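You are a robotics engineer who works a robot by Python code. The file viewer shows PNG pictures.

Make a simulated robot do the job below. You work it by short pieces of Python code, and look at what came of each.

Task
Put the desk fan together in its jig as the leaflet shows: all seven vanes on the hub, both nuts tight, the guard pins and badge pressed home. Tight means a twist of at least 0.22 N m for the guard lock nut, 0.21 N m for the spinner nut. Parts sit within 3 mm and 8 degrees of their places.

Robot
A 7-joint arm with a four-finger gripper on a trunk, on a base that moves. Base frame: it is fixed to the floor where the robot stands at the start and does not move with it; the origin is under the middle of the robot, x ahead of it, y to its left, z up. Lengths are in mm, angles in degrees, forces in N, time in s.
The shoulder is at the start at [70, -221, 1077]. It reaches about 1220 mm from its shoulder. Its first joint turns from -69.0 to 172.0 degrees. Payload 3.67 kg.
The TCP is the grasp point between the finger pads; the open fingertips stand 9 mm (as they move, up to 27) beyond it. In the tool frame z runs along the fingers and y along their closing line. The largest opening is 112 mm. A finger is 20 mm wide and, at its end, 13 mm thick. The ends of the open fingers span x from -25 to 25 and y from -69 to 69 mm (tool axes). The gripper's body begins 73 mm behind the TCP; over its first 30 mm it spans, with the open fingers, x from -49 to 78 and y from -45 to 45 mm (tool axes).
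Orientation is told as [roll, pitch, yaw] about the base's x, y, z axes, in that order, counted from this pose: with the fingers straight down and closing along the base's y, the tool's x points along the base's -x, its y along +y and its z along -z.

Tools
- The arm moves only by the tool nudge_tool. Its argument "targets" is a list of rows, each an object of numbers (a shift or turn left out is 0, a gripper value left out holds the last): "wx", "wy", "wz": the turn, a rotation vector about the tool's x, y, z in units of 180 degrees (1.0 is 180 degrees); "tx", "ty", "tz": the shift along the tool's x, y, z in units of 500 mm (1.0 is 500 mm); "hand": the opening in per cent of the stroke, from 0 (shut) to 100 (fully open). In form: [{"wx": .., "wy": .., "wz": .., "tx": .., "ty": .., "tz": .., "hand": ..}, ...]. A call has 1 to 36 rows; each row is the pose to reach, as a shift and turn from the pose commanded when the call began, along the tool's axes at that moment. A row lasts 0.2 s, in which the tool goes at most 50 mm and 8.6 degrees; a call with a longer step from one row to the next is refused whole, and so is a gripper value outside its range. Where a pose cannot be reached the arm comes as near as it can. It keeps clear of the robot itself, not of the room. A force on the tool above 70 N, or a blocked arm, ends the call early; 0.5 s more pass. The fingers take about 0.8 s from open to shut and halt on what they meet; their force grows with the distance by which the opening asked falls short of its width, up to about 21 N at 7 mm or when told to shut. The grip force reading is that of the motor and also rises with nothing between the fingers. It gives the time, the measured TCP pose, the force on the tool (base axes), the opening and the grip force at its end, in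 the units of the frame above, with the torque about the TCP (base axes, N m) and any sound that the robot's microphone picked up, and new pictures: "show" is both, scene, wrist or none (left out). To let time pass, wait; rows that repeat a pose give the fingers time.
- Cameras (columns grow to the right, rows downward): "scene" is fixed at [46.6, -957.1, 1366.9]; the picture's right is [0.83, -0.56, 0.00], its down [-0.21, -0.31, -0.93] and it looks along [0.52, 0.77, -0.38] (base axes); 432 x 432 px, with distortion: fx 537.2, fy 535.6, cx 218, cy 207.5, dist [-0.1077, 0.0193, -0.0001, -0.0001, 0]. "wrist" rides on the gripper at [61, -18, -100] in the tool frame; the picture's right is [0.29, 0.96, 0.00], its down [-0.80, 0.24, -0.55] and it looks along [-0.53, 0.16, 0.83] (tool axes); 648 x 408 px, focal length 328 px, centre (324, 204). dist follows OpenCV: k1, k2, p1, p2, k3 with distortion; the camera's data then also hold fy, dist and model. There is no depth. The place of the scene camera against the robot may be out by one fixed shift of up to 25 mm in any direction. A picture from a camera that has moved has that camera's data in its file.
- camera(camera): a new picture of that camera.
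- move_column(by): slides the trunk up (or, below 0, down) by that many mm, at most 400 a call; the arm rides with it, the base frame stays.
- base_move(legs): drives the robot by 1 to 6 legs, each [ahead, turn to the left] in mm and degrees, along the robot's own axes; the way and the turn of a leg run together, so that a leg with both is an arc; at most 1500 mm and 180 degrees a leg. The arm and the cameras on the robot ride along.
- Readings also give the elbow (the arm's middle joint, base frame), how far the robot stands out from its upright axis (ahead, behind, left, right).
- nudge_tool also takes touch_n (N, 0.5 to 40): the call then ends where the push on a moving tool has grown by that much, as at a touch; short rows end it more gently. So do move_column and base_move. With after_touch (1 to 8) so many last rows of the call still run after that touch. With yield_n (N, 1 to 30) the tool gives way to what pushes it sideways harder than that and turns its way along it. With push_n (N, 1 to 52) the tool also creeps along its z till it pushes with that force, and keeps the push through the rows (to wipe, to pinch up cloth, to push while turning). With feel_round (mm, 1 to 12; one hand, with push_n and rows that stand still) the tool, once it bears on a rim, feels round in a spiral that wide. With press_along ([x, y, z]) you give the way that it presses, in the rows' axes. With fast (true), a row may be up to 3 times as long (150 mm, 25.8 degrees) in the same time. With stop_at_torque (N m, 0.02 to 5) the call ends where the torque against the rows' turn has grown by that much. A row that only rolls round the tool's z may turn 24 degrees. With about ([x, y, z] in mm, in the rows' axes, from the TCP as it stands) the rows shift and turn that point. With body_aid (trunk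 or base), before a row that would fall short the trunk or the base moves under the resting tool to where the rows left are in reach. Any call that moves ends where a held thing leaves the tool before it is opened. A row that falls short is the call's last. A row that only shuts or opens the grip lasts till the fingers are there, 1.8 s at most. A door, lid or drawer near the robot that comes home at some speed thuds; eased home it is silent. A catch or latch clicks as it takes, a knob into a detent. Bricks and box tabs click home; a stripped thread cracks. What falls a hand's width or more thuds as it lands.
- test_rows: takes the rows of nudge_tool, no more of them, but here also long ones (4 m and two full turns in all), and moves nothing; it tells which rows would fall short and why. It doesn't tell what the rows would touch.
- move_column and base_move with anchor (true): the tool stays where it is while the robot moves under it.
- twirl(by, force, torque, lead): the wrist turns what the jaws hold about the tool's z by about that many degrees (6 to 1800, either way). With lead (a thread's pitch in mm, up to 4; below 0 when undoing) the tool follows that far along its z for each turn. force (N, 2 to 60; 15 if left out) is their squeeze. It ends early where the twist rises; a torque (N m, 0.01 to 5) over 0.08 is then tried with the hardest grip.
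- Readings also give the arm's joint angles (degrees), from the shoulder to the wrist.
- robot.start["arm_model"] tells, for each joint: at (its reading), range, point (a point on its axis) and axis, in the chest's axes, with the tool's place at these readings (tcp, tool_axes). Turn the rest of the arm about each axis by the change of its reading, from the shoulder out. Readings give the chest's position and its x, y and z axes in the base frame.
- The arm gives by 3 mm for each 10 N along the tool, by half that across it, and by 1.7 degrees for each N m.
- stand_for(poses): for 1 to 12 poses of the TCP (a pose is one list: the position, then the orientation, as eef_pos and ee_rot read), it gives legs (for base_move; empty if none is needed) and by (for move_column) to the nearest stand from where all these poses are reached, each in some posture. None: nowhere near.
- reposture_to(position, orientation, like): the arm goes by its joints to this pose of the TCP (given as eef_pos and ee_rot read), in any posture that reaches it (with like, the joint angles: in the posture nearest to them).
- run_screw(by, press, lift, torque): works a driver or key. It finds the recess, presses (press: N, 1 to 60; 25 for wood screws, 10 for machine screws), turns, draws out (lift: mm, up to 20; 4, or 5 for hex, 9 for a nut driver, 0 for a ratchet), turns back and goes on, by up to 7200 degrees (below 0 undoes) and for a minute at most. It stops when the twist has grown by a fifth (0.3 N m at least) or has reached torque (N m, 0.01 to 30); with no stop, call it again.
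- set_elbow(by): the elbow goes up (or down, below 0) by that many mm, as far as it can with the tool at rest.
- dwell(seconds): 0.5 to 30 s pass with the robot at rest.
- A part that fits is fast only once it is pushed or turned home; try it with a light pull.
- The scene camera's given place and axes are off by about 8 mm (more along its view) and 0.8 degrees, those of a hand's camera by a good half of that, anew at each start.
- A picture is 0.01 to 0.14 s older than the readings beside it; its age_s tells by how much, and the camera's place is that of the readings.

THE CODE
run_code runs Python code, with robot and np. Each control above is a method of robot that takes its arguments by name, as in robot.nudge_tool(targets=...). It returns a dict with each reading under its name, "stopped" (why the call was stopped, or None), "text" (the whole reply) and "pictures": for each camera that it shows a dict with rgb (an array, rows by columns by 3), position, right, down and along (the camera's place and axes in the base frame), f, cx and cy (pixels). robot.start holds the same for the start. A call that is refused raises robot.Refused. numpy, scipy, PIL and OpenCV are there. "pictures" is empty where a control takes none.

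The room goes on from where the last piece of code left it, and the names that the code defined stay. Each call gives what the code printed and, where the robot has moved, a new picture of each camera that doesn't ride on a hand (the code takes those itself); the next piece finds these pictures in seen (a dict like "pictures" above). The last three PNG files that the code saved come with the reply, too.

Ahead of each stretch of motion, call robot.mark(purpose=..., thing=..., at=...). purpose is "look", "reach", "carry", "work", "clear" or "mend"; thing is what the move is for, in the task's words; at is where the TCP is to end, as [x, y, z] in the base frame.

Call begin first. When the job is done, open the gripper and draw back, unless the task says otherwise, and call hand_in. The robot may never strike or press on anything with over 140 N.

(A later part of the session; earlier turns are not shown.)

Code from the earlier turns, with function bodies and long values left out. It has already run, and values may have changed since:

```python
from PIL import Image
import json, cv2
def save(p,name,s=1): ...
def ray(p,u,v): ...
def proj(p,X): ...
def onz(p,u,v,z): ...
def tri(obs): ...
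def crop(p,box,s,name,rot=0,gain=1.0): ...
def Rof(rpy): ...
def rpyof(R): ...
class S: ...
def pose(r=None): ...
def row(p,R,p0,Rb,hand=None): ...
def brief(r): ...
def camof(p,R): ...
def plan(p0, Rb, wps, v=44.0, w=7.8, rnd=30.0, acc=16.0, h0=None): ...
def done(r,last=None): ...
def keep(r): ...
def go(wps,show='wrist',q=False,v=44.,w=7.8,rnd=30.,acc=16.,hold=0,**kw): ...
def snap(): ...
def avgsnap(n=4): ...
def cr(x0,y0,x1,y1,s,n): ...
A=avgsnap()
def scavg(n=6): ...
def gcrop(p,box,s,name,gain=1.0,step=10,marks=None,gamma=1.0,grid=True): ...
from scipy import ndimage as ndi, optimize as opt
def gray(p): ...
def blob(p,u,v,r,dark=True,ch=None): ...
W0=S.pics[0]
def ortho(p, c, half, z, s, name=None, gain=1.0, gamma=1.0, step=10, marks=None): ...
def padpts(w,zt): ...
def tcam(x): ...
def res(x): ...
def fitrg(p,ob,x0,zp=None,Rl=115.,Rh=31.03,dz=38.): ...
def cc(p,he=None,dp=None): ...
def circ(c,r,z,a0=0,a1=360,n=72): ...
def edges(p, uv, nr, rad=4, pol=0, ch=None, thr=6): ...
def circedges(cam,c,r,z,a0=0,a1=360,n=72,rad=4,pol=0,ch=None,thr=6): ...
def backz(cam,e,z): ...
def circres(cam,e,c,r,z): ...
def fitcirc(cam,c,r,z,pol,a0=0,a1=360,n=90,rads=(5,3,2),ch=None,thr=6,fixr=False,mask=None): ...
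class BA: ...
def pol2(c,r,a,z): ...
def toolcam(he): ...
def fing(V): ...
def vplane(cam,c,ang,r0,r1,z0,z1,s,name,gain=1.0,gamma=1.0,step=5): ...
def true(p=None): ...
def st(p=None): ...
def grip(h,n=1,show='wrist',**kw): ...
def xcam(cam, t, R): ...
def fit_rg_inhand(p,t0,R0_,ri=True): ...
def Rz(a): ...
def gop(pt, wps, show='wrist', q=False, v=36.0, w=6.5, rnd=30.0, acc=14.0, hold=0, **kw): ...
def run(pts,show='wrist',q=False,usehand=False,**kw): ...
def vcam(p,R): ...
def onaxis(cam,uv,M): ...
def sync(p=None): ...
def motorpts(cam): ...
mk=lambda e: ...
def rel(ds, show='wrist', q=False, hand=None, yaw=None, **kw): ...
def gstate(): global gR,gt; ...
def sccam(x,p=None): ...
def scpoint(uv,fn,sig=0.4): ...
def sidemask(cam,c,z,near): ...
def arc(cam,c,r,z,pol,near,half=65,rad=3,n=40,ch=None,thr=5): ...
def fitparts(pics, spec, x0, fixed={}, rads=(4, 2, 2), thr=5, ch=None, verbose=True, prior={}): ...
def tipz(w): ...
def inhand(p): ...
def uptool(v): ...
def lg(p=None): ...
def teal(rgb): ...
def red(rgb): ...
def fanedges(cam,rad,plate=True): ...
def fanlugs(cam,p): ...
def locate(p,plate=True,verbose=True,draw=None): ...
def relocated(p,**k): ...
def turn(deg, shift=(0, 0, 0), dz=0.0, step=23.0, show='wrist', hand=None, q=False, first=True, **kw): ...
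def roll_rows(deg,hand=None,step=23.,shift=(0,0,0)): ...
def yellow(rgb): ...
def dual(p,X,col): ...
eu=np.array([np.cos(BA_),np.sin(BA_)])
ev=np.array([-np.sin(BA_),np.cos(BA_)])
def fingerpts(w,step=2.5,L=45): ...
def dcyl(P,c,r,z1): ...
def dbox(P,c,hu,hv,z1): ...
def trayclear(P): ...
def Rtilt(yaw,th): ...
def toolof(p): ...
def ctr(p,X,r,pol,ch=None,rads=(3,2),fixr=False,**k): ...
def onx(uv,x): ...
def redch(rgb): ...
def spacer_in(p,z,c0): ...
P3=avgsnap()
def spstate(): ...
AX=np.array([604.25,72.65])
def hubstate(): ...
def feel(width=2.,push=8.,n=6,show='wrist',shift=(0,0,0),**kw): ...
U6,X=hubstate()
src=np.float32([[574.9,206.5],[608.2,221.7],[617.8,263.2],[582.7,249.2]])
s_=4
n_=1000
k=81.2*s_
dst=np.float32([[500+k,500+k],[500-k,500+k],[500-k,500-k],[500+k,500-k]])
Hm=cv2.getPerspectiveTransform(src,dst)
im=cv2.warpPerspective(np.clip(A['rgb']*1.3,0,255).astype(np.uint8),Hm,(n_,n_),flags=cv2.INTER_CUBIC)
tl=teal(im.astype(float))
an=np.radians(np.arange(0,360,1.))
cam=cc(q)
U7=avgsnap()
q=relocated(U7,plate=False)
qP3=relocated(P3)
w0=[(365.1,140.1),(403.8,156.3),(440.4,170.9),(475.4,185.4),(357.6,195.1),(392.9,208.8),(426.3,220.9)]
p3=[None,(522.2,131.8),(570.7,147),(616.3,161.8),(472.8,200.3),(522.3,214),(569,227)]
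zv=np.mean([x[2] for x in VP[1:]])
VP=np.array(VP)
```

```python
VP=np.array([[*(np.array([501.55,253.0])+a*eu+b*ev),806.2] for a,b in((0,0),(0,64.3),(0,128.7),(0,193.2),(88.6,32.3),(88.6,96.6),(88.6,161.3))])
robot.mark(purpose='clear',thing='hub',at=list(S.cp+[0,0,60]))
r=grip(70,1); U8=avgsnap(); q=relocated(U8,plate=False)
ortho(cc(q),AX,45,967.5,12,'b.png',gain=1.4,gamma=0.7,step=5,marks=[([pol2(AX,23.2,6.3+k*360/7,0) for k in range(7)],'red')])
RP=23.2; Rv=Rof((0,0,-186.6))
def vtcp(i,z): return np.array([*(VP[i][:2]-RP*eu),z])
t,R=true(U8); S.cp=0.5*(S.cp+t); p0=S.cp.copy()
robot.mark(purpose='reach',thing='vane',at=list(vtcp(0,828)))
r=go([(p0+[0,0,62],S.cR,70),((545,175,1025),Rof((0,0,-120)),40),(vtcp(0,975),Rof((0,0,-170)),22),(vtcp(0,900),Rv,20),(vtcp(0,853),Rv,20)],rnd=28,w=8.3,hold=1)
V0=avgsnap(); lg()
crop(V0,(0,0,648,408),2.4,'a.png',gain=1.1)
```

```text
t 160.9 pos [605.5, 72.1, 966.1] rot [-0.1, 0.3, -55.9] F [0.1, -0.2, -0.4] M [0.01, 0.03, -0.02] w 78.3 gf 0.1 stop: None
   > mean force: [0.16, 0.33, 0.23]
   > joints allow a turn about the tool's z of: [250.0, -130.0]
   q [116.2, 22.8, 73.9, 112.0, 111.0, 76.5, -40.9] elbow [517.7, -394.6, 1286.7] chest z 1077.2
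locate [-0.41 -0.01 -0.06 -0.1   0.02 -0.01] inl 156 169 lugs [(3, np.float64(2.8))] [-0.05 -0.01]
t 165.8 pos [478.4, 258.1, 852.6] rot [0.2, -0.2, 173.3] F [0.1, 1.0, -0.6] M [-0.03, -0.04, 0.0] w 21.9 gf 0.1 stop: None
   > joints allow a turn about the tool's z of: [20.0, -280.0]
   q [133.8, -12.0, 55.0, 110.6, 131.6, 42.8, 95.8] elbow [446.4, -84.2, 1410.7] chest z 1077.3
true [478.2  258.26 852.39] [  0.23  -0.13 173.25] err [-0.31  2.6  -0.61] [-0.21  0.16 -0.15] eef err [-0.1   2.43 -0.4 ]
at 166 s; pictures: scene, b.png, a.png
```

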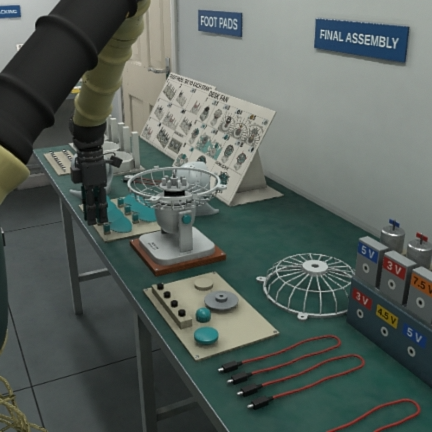

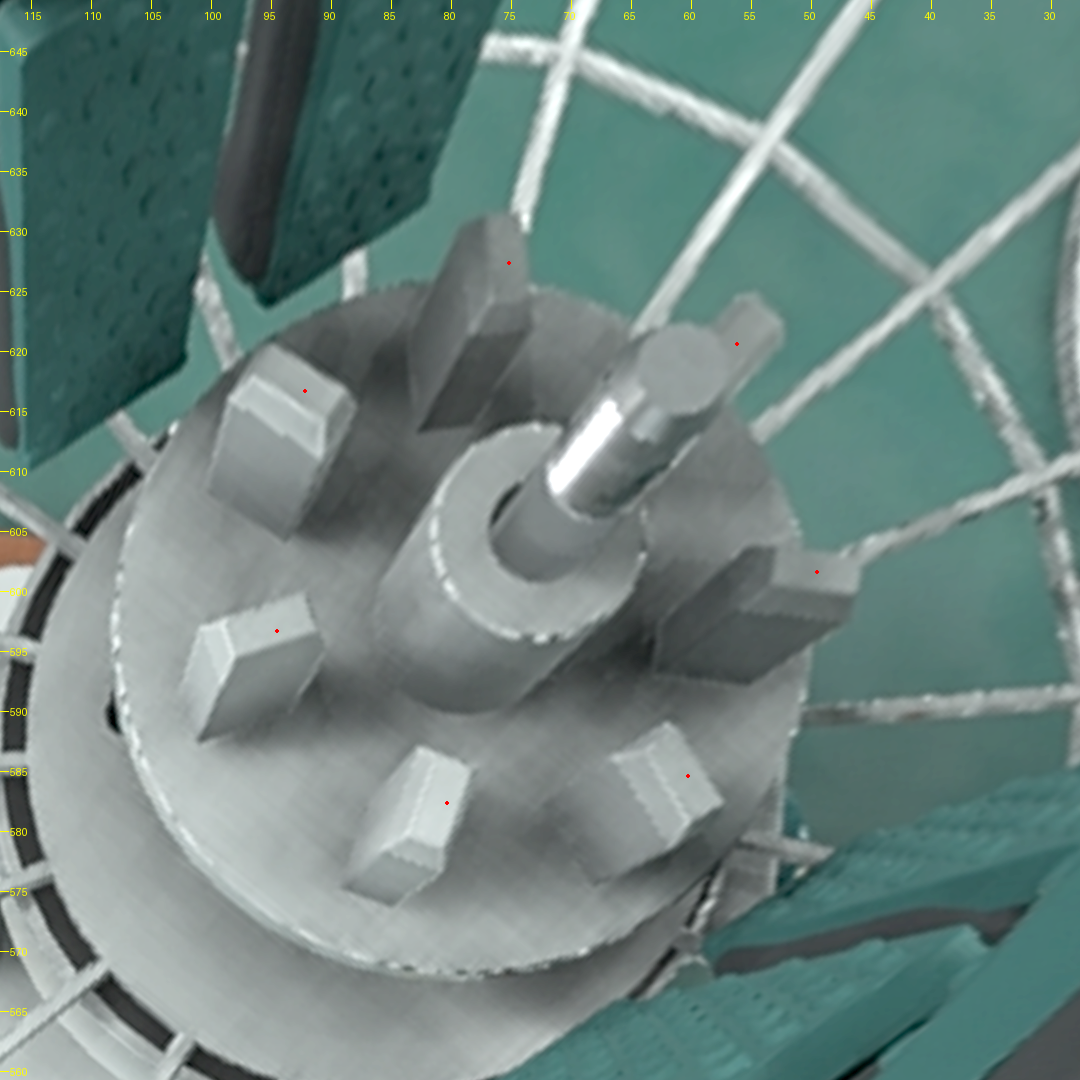

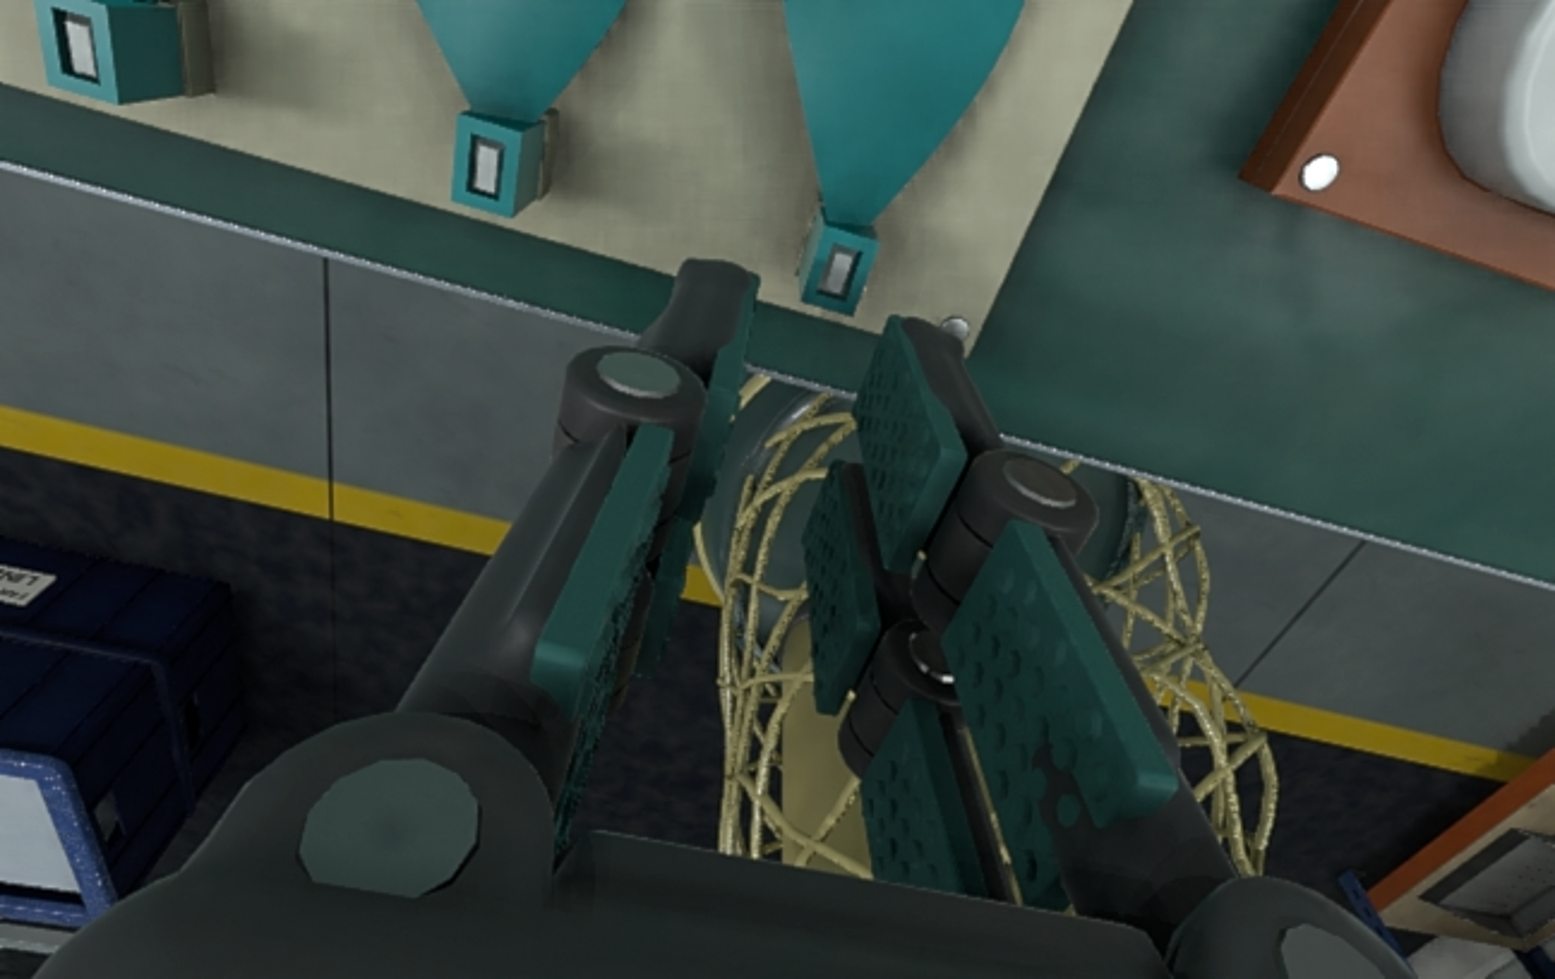

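```python
cam=cc(V0)
ortho(cam,VP[0],20,806.2,25,'a.png',gain=1.3,step=2)
ortho(cam,VP[1],20,806.2,25,'b.png',gain=1.3,step=2)
gcrop(V0,(5,0,105,55),12,'c.png',1.3)
```

```text
at 166 s; pictures: a.png, b.png, c.png
```

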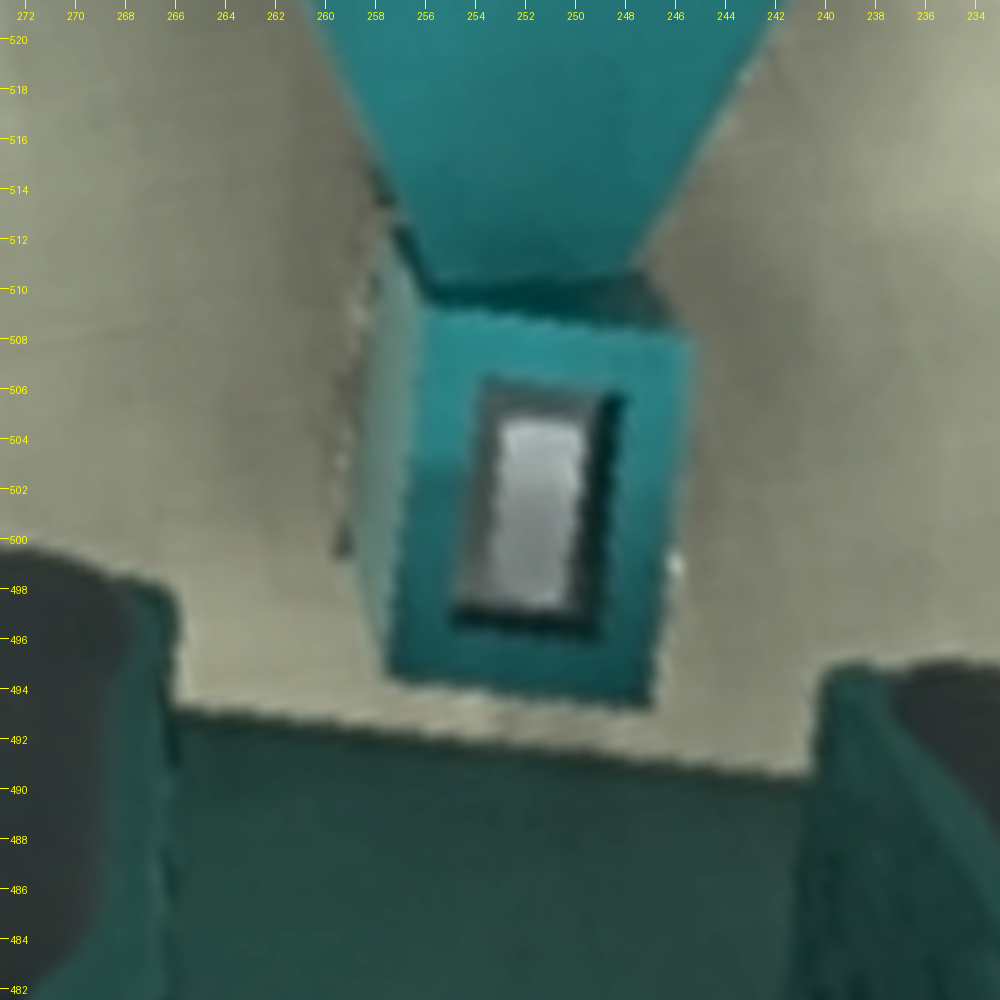

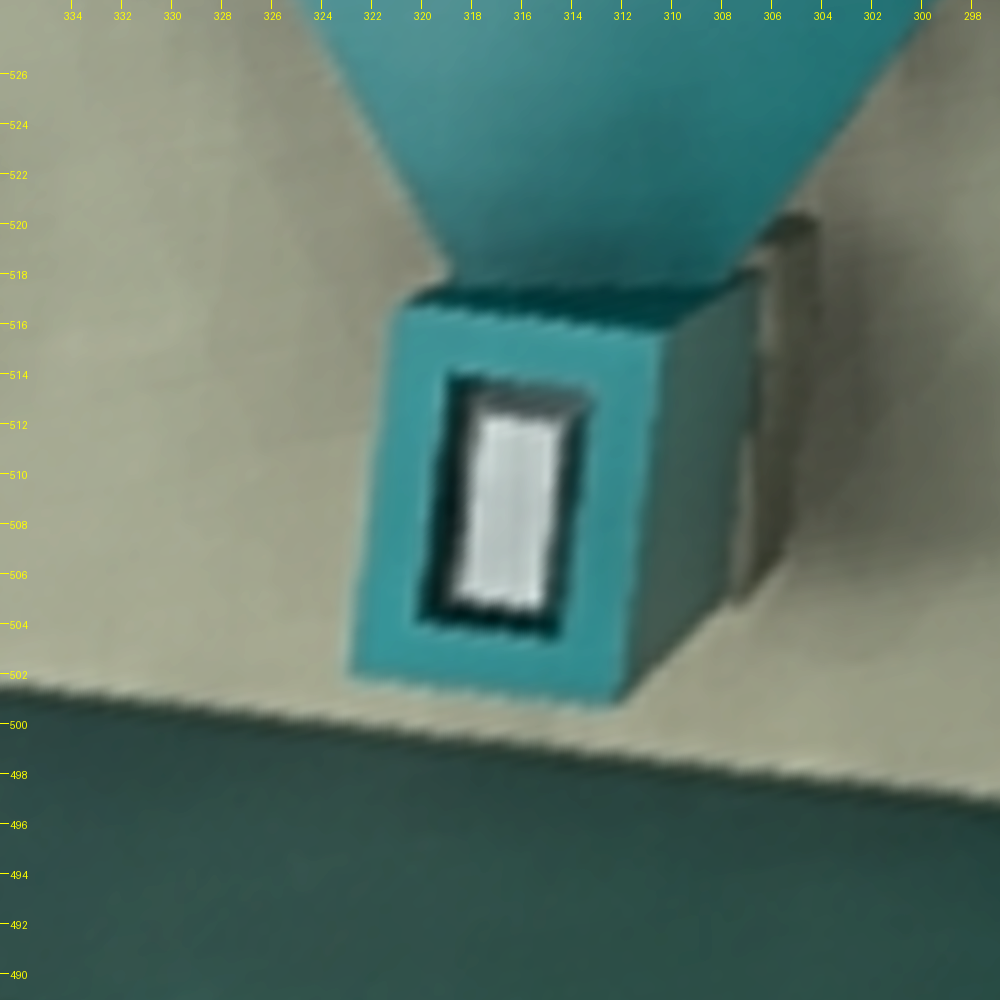

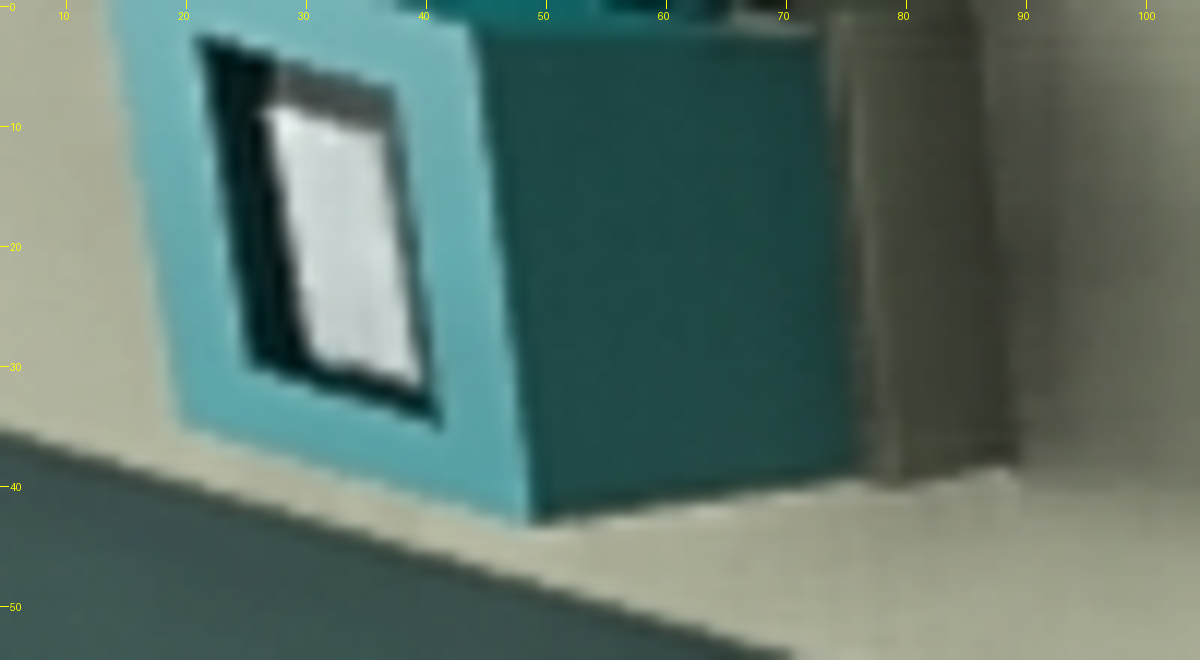

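```python
def segedges(cam,a,b,nrm,n=10,rad=3,pol=0,ch=None,thr=4,trim=0.15):
    a,b,nrm=map(lambda v:np.array(v,float),(a,b,nrm)); s=np.linspace(trim,1-trim,n)[:,None]; X=a+(b-a)*s
    uv=proj(cam,X); tg=proj(cam,X+0.01*(b-a))-uv; tg/=np.linalg.norm(tg,axis=1)[:,None]; nr=np.c_[-tg[:,1],tg[:,0]]
    nr*=np.sign(((proj(cam,X+0.1*nrm)-uv)*nr).sum(1))[:,None]
    e,ok=edges(cam,uv,nr,rad,pol,ch,thr); return e[ok]
def segres(cam,e,a,b):
    A_,B_=proj(cam,[a,b]); t=(B_-A_)/np.linalg.norm(B_-A_); return (e-A_)@np.array([-t[1],t[0]])
def rectsegs(c,ang,L,W,z):
    a=np.radians(ang); u=np.array([np.cos(a),np.sin(a),0]); v=np.array([-np.sin(a),np.cos(a),0]); C=np.array([c[0],c[1],z])
    P=[C+L/2*u-W/2*v,C+L/2*u+W/2*v,C-L/2*u+W/2*v,C-L/2*u-W/2*v]; N=[u,v,-u,-v]
    return [(P[i],P[(i+1)%4],N[i]) for i in range(4)]
def fitsegs(cam,model,x0,rads=(4,2.5,1.5),prior=None,draw=None,thr=3):
    # model(x) -> list of (a,b,normal,pol,channel name)
    rgb=cam['rgb'].astype(float); CH=dict(g=rgb[...,1],r=rgb[...,0],t=teal(rgb),m=rgb.mean(2)); x=np.array(x0,float)
    for rad in rads:
        Es=[segedges(cam,a,b,n,rad=rad,pol=pol,ch=CH[c],thr=thr) for a,b,n,pol,c in model(x)]
        def f(x):
            o=[segres(cam,e,m[0],m[1]) for e,m in zip(Es,model(x)) if len(e)]
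            return np.concatenate(o+([prior(x)] if prior else []))
        s=opt.least_squares(f,x,loss='cauchy',f_scale=0.4); x=s.x
    return x,Es,(np.abs(s.fun)<.5).mean(),len(s.fun)
def rootmodel(c,ang,z,L=15.2,W=10.8,l=10.0,w=5.7):
    return [(*s,1,'t') for s in rectsegs(c,ang,l,w,z)]+[(*s,0,'g') for s in rectsegs(c,ang,L,W,z)]
def m3(x): return sum([rootmodel(x[:2]+k*x[8]*ev,x[3],x[2],*x[4:8]) for k in range(3)],[])
x,Es,inl,n=fitsegs(cam,m3,[501.25,251.6,806.5,-6.6,15.2,10.8,10,5.7,64.9],prior=lambda x:[(x[2]-806.5)*3]); print(x,inl,n)
x2,Es,inl,n=fitsegs(cam,m3,x,prior=lambda x:[(x[8]-64.4)*30],rads=(2,1.5)); print(x2,inl,n)
r3=x2[:2]+2*64.4*ev-x2[4]/2*eu-x2[5]/2*ev
print('sleeve bottom',onaxis(cam,(77,39.3),r3),'top',onaxis(cam,(49,43.3),r3),'tray',onaxis(cam,(89,38.5),r3-0.7*eu-0.7*ev))
gcrop(V0,(320,70,380,140),14,'a.png',1.3,marks=[(e,'red') for e in Es if len(e)])
```

```text
[501.28 251.51 806.5   -7.24  15.15  10.86   9.92   5.69  65.5 ] 0.9954128440366973 218
[502.04 251.82 808.96  -7.24  14.89  10.67   9.75   5.6   64.4 ] 0.9954128440366973 218
sleeve bottom [508.38 375.16 792.1 ] top [508.98 375.38 809.14] tray [507.85 374.63 784.39]
at 166 s; pictures: a.png
```

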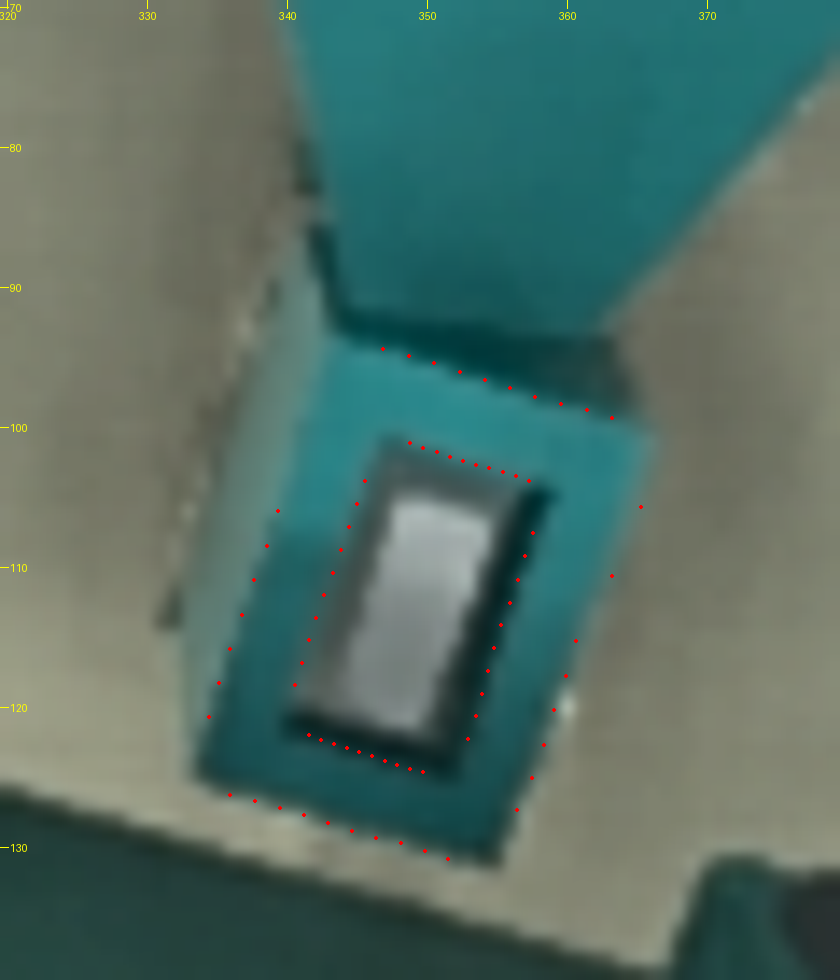

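```python
ZR=809.8; RL,RW,Rl_,Rw_=14.8,10.6,9.7,5.57
def fitroot(p,c0,z=ZR,ang=-6.9):
    cam=cc(p)
    x,Es,inl,n=fitsegs(cam,lambda x:rootmodel(x[:2],x[2],z,RL,RW,Rl_,Rw_),[c0[0],c0[1],ang],rads=(5,3,1.5),prior=lambda x:[(x[2]-ang)*.3])
    print('root',x,'inl',round(inl,2),n); return x,Es
x,_=fitroot(V0,(502.3,251.9))
t,R=true(V0); tg=np.array([*(x[:2]-RP*eu),ZR-6+26.5]); Rv=Rof((0,0,-186.9))
dlt=tg-t; print(dlt)
S.cp=t-np.array([0,0.8,0])
r=go([(tg+[0,0,10],Rv),(tg,Rv)],v=9,acc=5,rnd=5,hold=1)
V1=avgsnap(); lg()
x,Es=fitroot(V1,x); t,R=true(V1); print('root in tool',R.T@(np.array([*x[:2],ZR])-t))
gcrop(V1,(270,50,430,220),7,'a.png',1.3,marks=[(e,'red') for e in Es if len(e)])
```

```text
root [502.32 251.97  -6.54] inl 0.97 76
[  1.07  -3.62 -22.09]
t 167.1 pos [478.8, 253.7, 830.7] rot [0.2, -0.2, 173.3] F [-0.6, -0.4, -0.3] M [0.02, -0.02, 0.01] w 21.9 gf 0.0 stop: None
   > joints allow a turn about the tool's z of: [20.0, -280.0]
   q [133.1, -13.2, 53.2, 110.8, 130.9, 40.5, 96.0] elbow [448.8, -72.0, 1404.4] chest z 1077.2
true [478.75 253.67 830.38] [  0.24  -0.15 173.28] err [-0.52 -0.98  0.08] [-0.22  0.17  0.18] eef err [-0.47 -0.94  0.4 ]
root [501.47 251.77  -6.56] inl 1.0 74
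root in tool [22.84 -0.86 20.52]
at 167 s; pictures: scene, a.png
```

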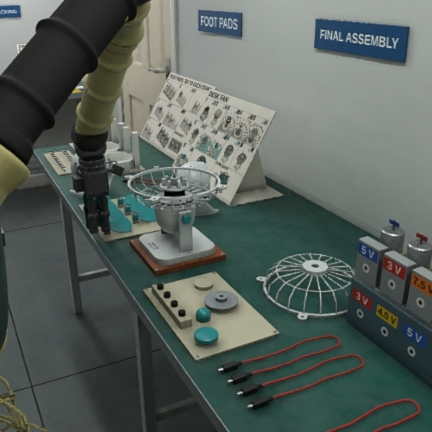

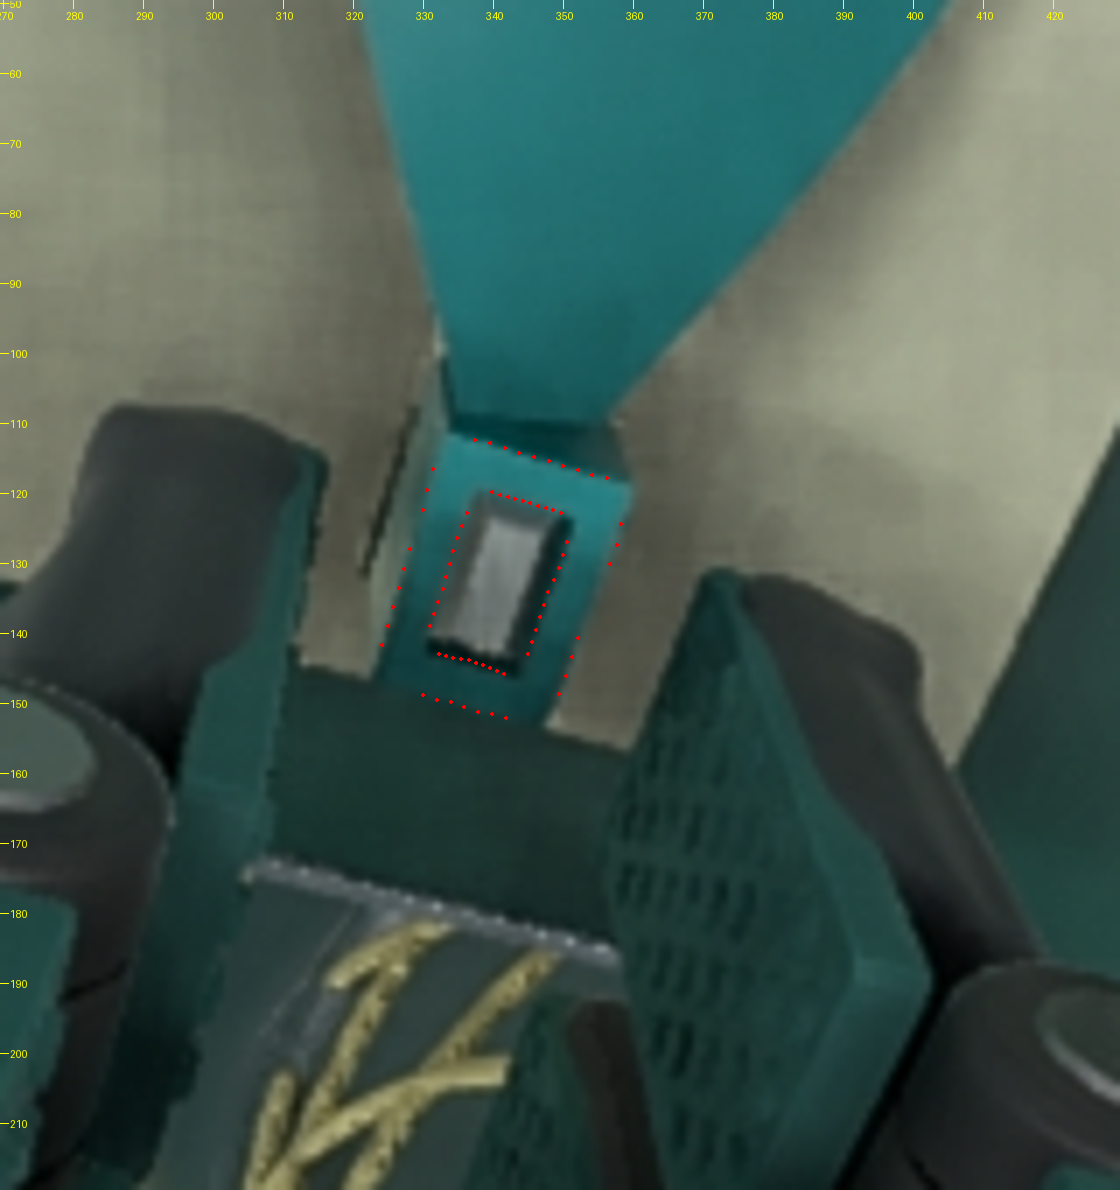

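```python
r=rel([(0.1,0.9,0)]*4,hand=[12,6,0,0]); 
V2=S.w
robot.mark(purpose='carry',thing='vane',at=[*AX,995])
r=rel([(0,0,3),(0,0,8),(0,0,14),(0,0,21),(0,0,28)],touch_n=15)
V3=avgsnap(); lg()
gcrop(V2,(270,0,430,220),5,'a.png',1.3)
gcrop(V3,(270,0,430,220),5,'b.png',1.3)
```

```text
t 168.3 pos [479.5, 255.7, 830.3] rot [0.4, -0.2, 173.3] F [-0.8, -0.7, 0.1] M [-0.01, -0.02, -0.01] w 10.7 gf 20.4 stop: None
   > mean force: [0.2, -1.19, 0.0]
   > joints allow a turn about the tool's z of: [20.0, -280.0]
   q [133.1, -13.3, 53.3, 110.7, 131.0, 40.8, 96.1] elbow [451.1, -76.5, 1401.0] chest z 1077.2
t 169.9 pos [479.6, 255.1, 857.0] rot [0.0, -0.1, 173.1] F [0.8, 0.4, -0.3] M [0.02, 0.0, 0.0] w 10.7 gf 19.7 stop: None
   > joints allow a turn about the tool's z of: [30.0, -280.0]
   q [134.4, -11.5, 55.0, 110.9, 132.0, 42.8, 95.5] elbow [442.9, -87.0, 1415.2] chest z 1077.2
true [479.61 255.13 857.02] [  0.01  -0.   173.08] err [ 0.24 -0.41 -1.28] [-0.01  0.   -0.02] eef err [ 0.23 -0.44 -1.3 ]
at 170 s; pictures: scene, a.png, b.png
```

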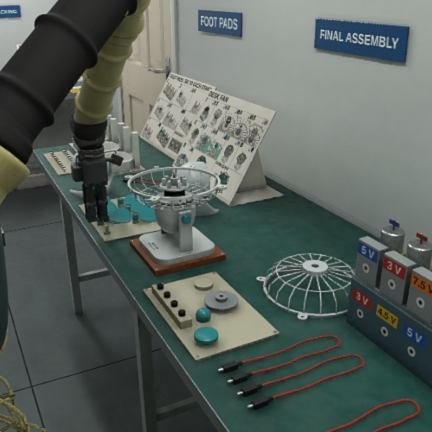

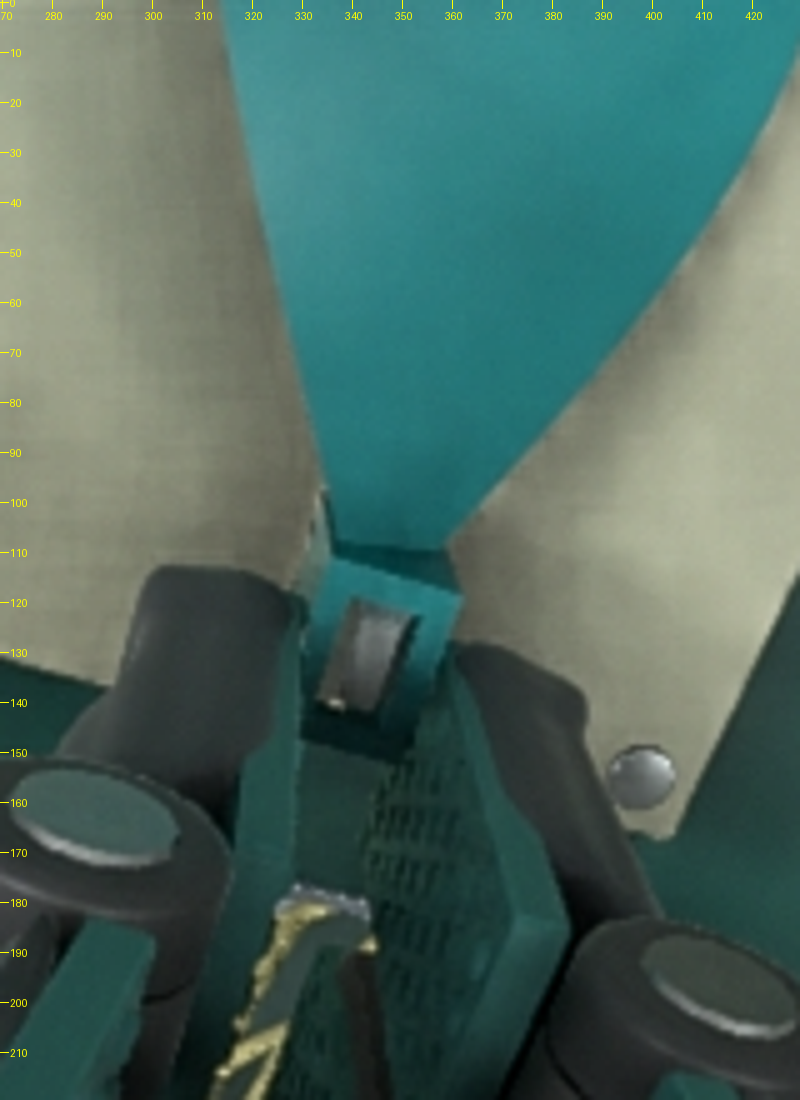

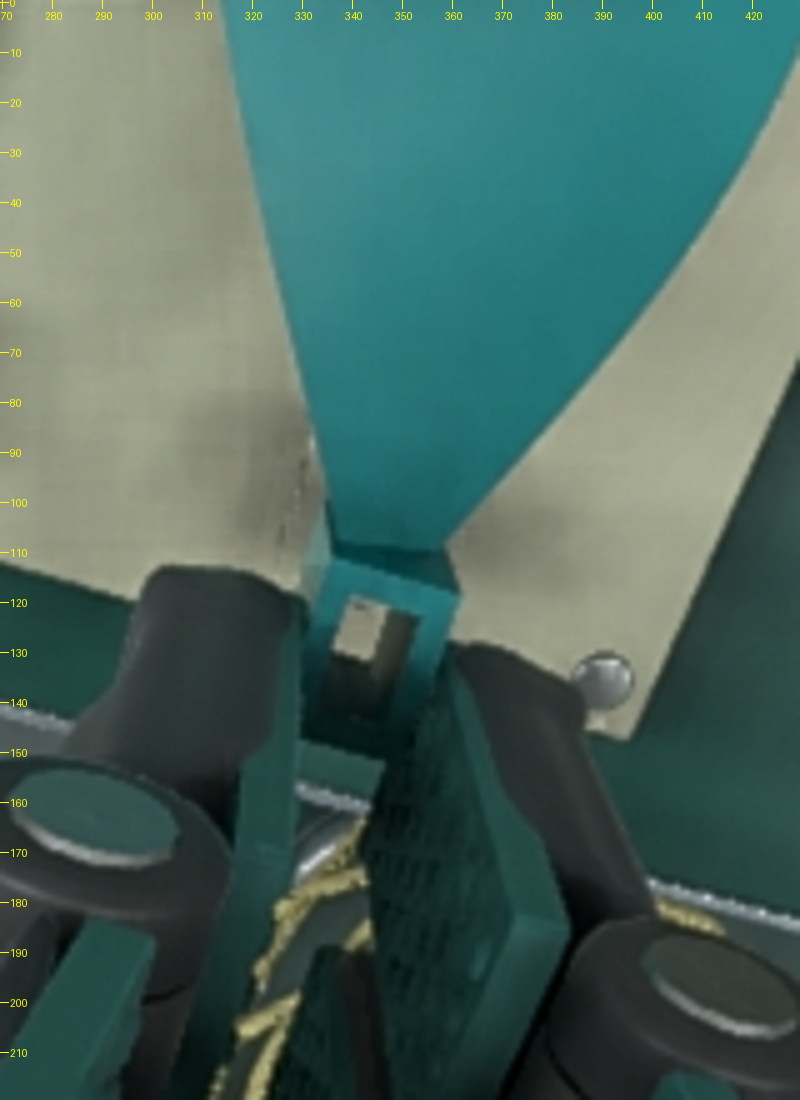

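```python
def root_inhand(p,z=-20.5,verbose=True):
    cam=cc(inhand(p))
    def m(x):
        hole=[(*s,0,'t') for s in rectsegs(x[:2],x[2],Rl_,Rw_,z)]; out=[(*s,0,'g') for s in rectsegs(x[:2],x[2],RL,RW,z)]
        a,b,n,_,_=out[3]; return [hole[0],hole[1],hole[3],out[0],out[1],(a+(b-a)*.6,b,n,0,'t')]
    x,Es,inl,n=fitsegs(cam,m,[-23.1,0.2,180],rads=(3,2,1.5),prior=lambda x:[(x[2]-180)*.3])
    v=uptool([x[0],x[1],z])
    if verbose: print('root in tool',v,'ang',round(x[2]-180,2),'inl',round(inl,2),n)
    return v,x[2]-180,Es
rt,ra,Es=root_inhand(V3)
gcrop(V3,(315,95,375,165),14,'b.png',1.3,marks=[(e,'red') for e in Es if len(e)])
PH=6.3
Rp=Rof((0,0,PH-180))
def place_tcp(ph,z,rt):
    R=Rof((0,0,ph-180)); return np.array([*(pol2(AX,RP,ph,0)-R@rt)[:2],z]),R
tg,Rp=place_tcp(PH,1018,rt); print(tg)
p0=S.cp.copy()
r=go([((p0[0]+4,p0[1],1010),Rv),((540,170,1042),Rof((0,0,-180))),(tg+[0,0,20],Rp),(tg,Rp)],rnd=24,acc=12,hold=1)
def vanestate(name='a.png',box=(200,0,480,260),s=5):
    p=avgsnap(); lg(); q=relocated(p,plate=False); t,R=q['T']
    rt,ra,_=root_inhand(p); X=t+R@rt; print('tcp-axis',t[:2]-AX,'z',round(t[2],1),'root top',X,'err',X[:2]-pol2(AX,RP,PH,0)[:2],'rpy',rpyof(R))
    cam=cc(q); mk_=[]
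    for k in range(7):
        for a,b,n in rectsegs(pol2(AX,RP,PH+k*360/7,0),PH+k*360/7,7.6,3.3,967): mk_.append(a)
    gcrop(p,box,s,name,1.3,gamma=0.8,marks=[(proj(cam,mk_),'red'),(proj(cam,circ(AX,3,987.8,n=12)),'yellow')]); return p,q,X
V4,q,X=vanestate()
```

```text
root in tool [23.27 -0.2  20.5 ] ang 0.84 inl 0.88 51
[ 604.2    72.44 1018.  ]
t 172.8 pos [604.4, 71.6, 1018.2] rot [0.0, -0.1, -173.8] F [-0.6, -0.2, 0.8] M [0.02, 0.0, 0.02] w 10.7 gf 20.6 stop: None
   > joints allow a turn about the tool's z of: [130.0, -250.0]
   q [136.3, 16.1, 56.8, 110.5, 130.1, 64.0, 64.9] elbow [436.5, -333.4, 1430.9] chest z 1076.8
true [ 604.04   71.59 1018.16] [   0.03   -0.04 -173.81] err [-0.16 -0.85  0.16] [-0.03  0.04 -0.11] eef err [ 0.2  -0.84  0.2 ]
locate [-0.37  0.02  0.36 -0.04  0.03 -0.  ] inl 168 174 lugs [(0, np.float64(2.7)), (2, np.float64(2.8))] [-0.07 -0.06 -0.14 -0.08]
root in tool [23.29 -0.23 20.5 ] ang -0.15 inl 0.84 51
tcp-axis [-0.58 -1.03] z 1018.5 root top [626.77  74.33 997.99] err [-0.54 -0.87] rpy [   0.07   -0.07 -173.81]
at 173 s; pictures: scene, b.png, a.png
```

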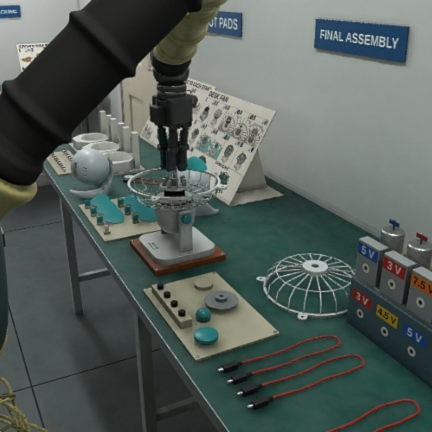

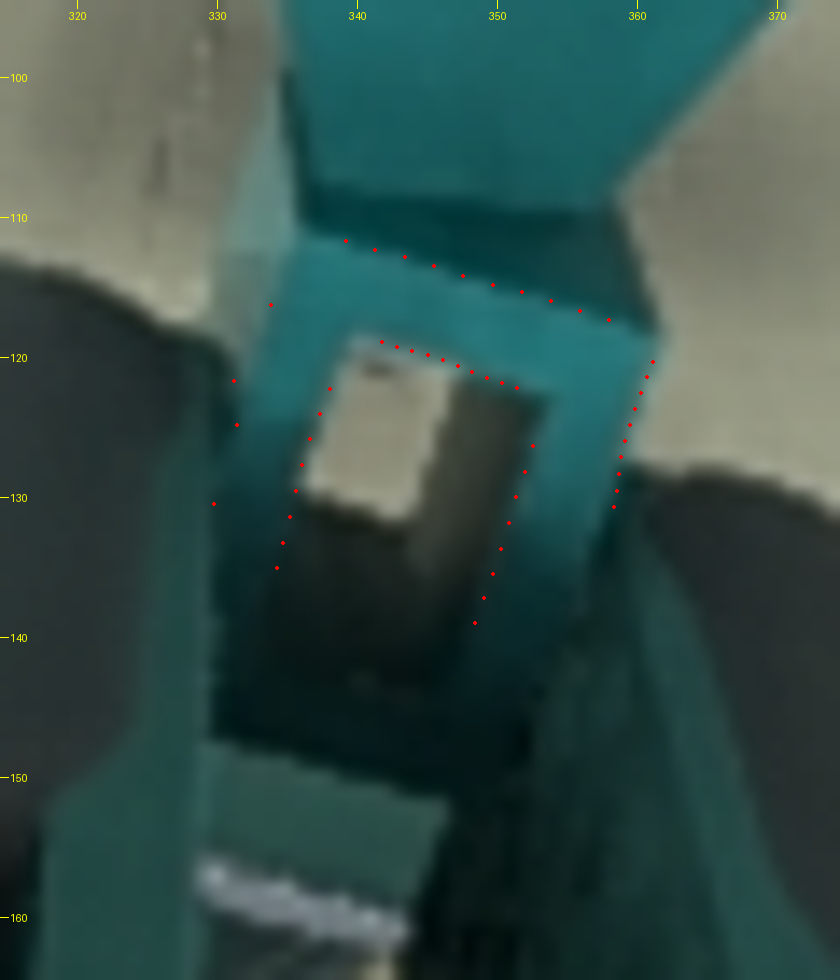

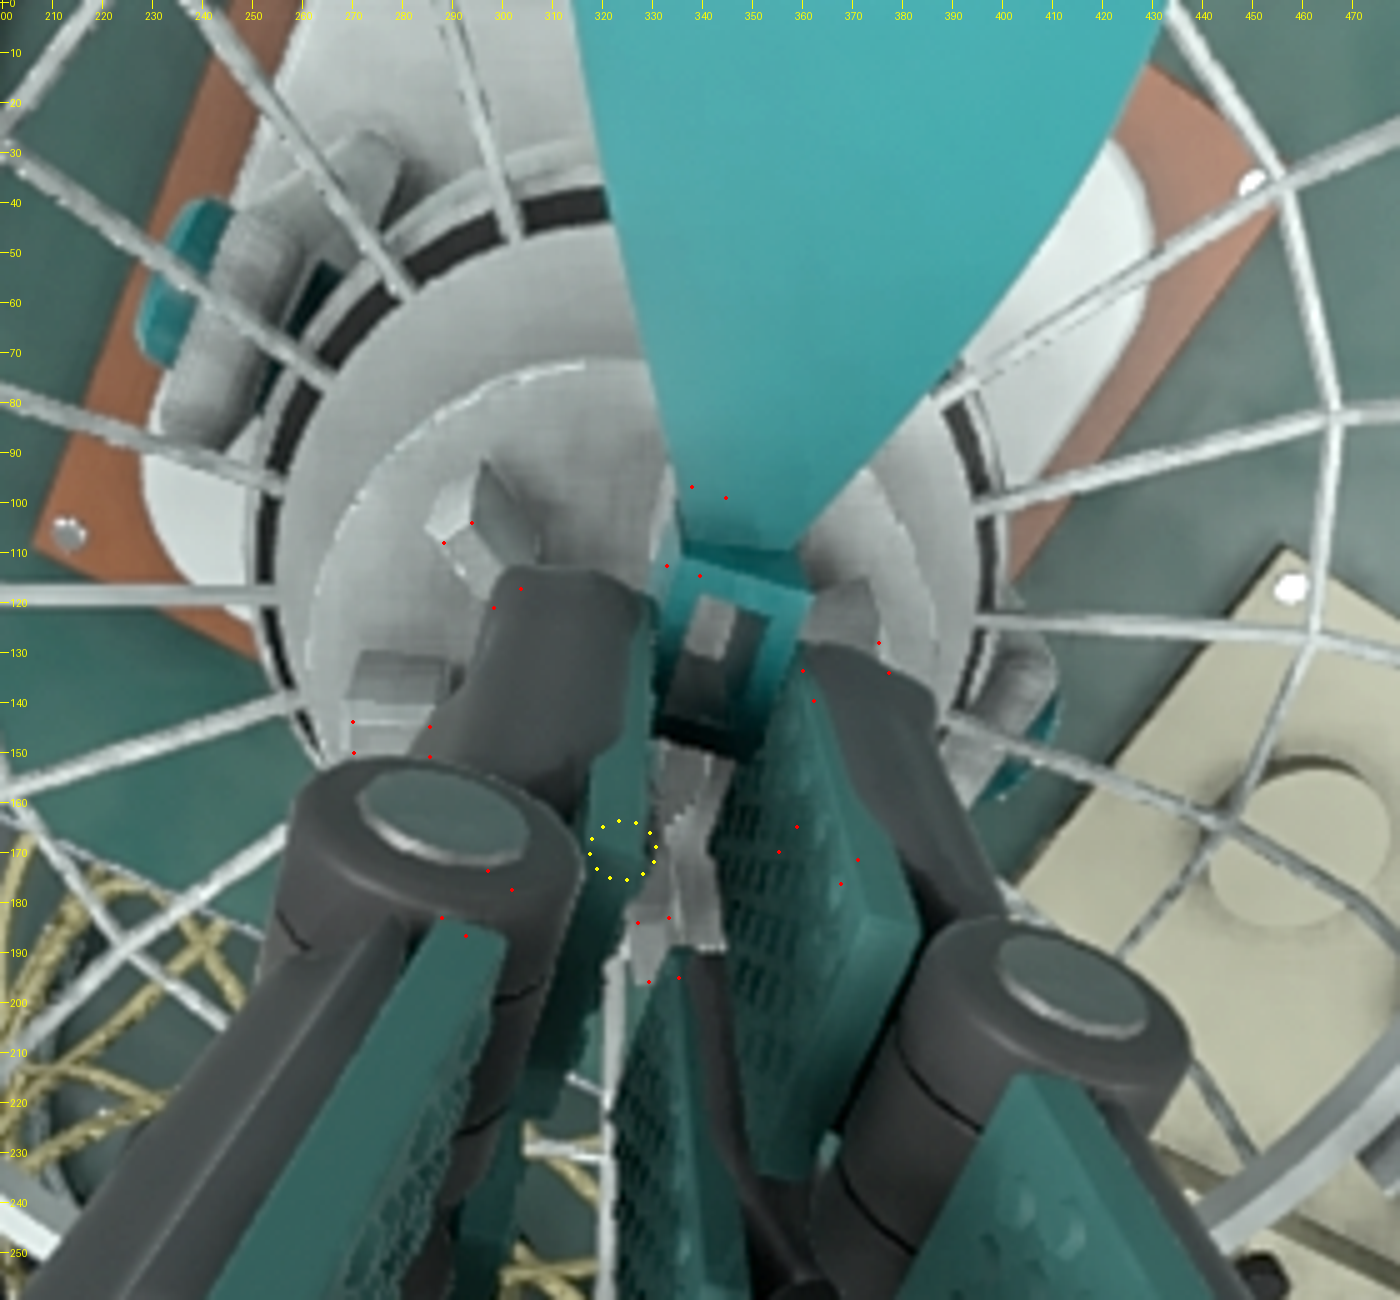

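```python
def postmodel(c,ph,rp,z,ks,L=7.6,W=3.3):
    return [(*s,0,'m') for k in ks for s in rectsegs(pol2(c,rp,ph+k*360/7,0),ph+k*360/7,L,W,z)]
for p in (U8,U6):
    qq=relocated(p,plate=False,verbose=False); cam=cc(qq); ph0=6.3 if p is U8 else 22.6
    x,Es,inl,n=fitsegs(cam,lambda x:postmodel(AX+x[5:7],x[0],x[1],x[2],(0,1,2,3,4,5),x[3],x[4]),[ph0,23.2,967.3,7.6,3.3,0,0],rads=(2.5,2,1.5),thr=1.5,prior=lambda x:x[5:7]*3)
    print(x,inl,n)
    if p is U8: gcrop(p,(230,110,420,280),7,'b.png',1.5,gamma=0.7,marks=[(e,'red') for e in Es if len(e)])
```

```text
[  5.64  23.39 968.12   7.21   3.37   0.02   0.62] 0.8060344827586207 232
[ 22.16  23.3  968.19   7.1    3.07   0.01   0.53] 0.8333333333333334 222
at 173 s; pictures: b.png
```

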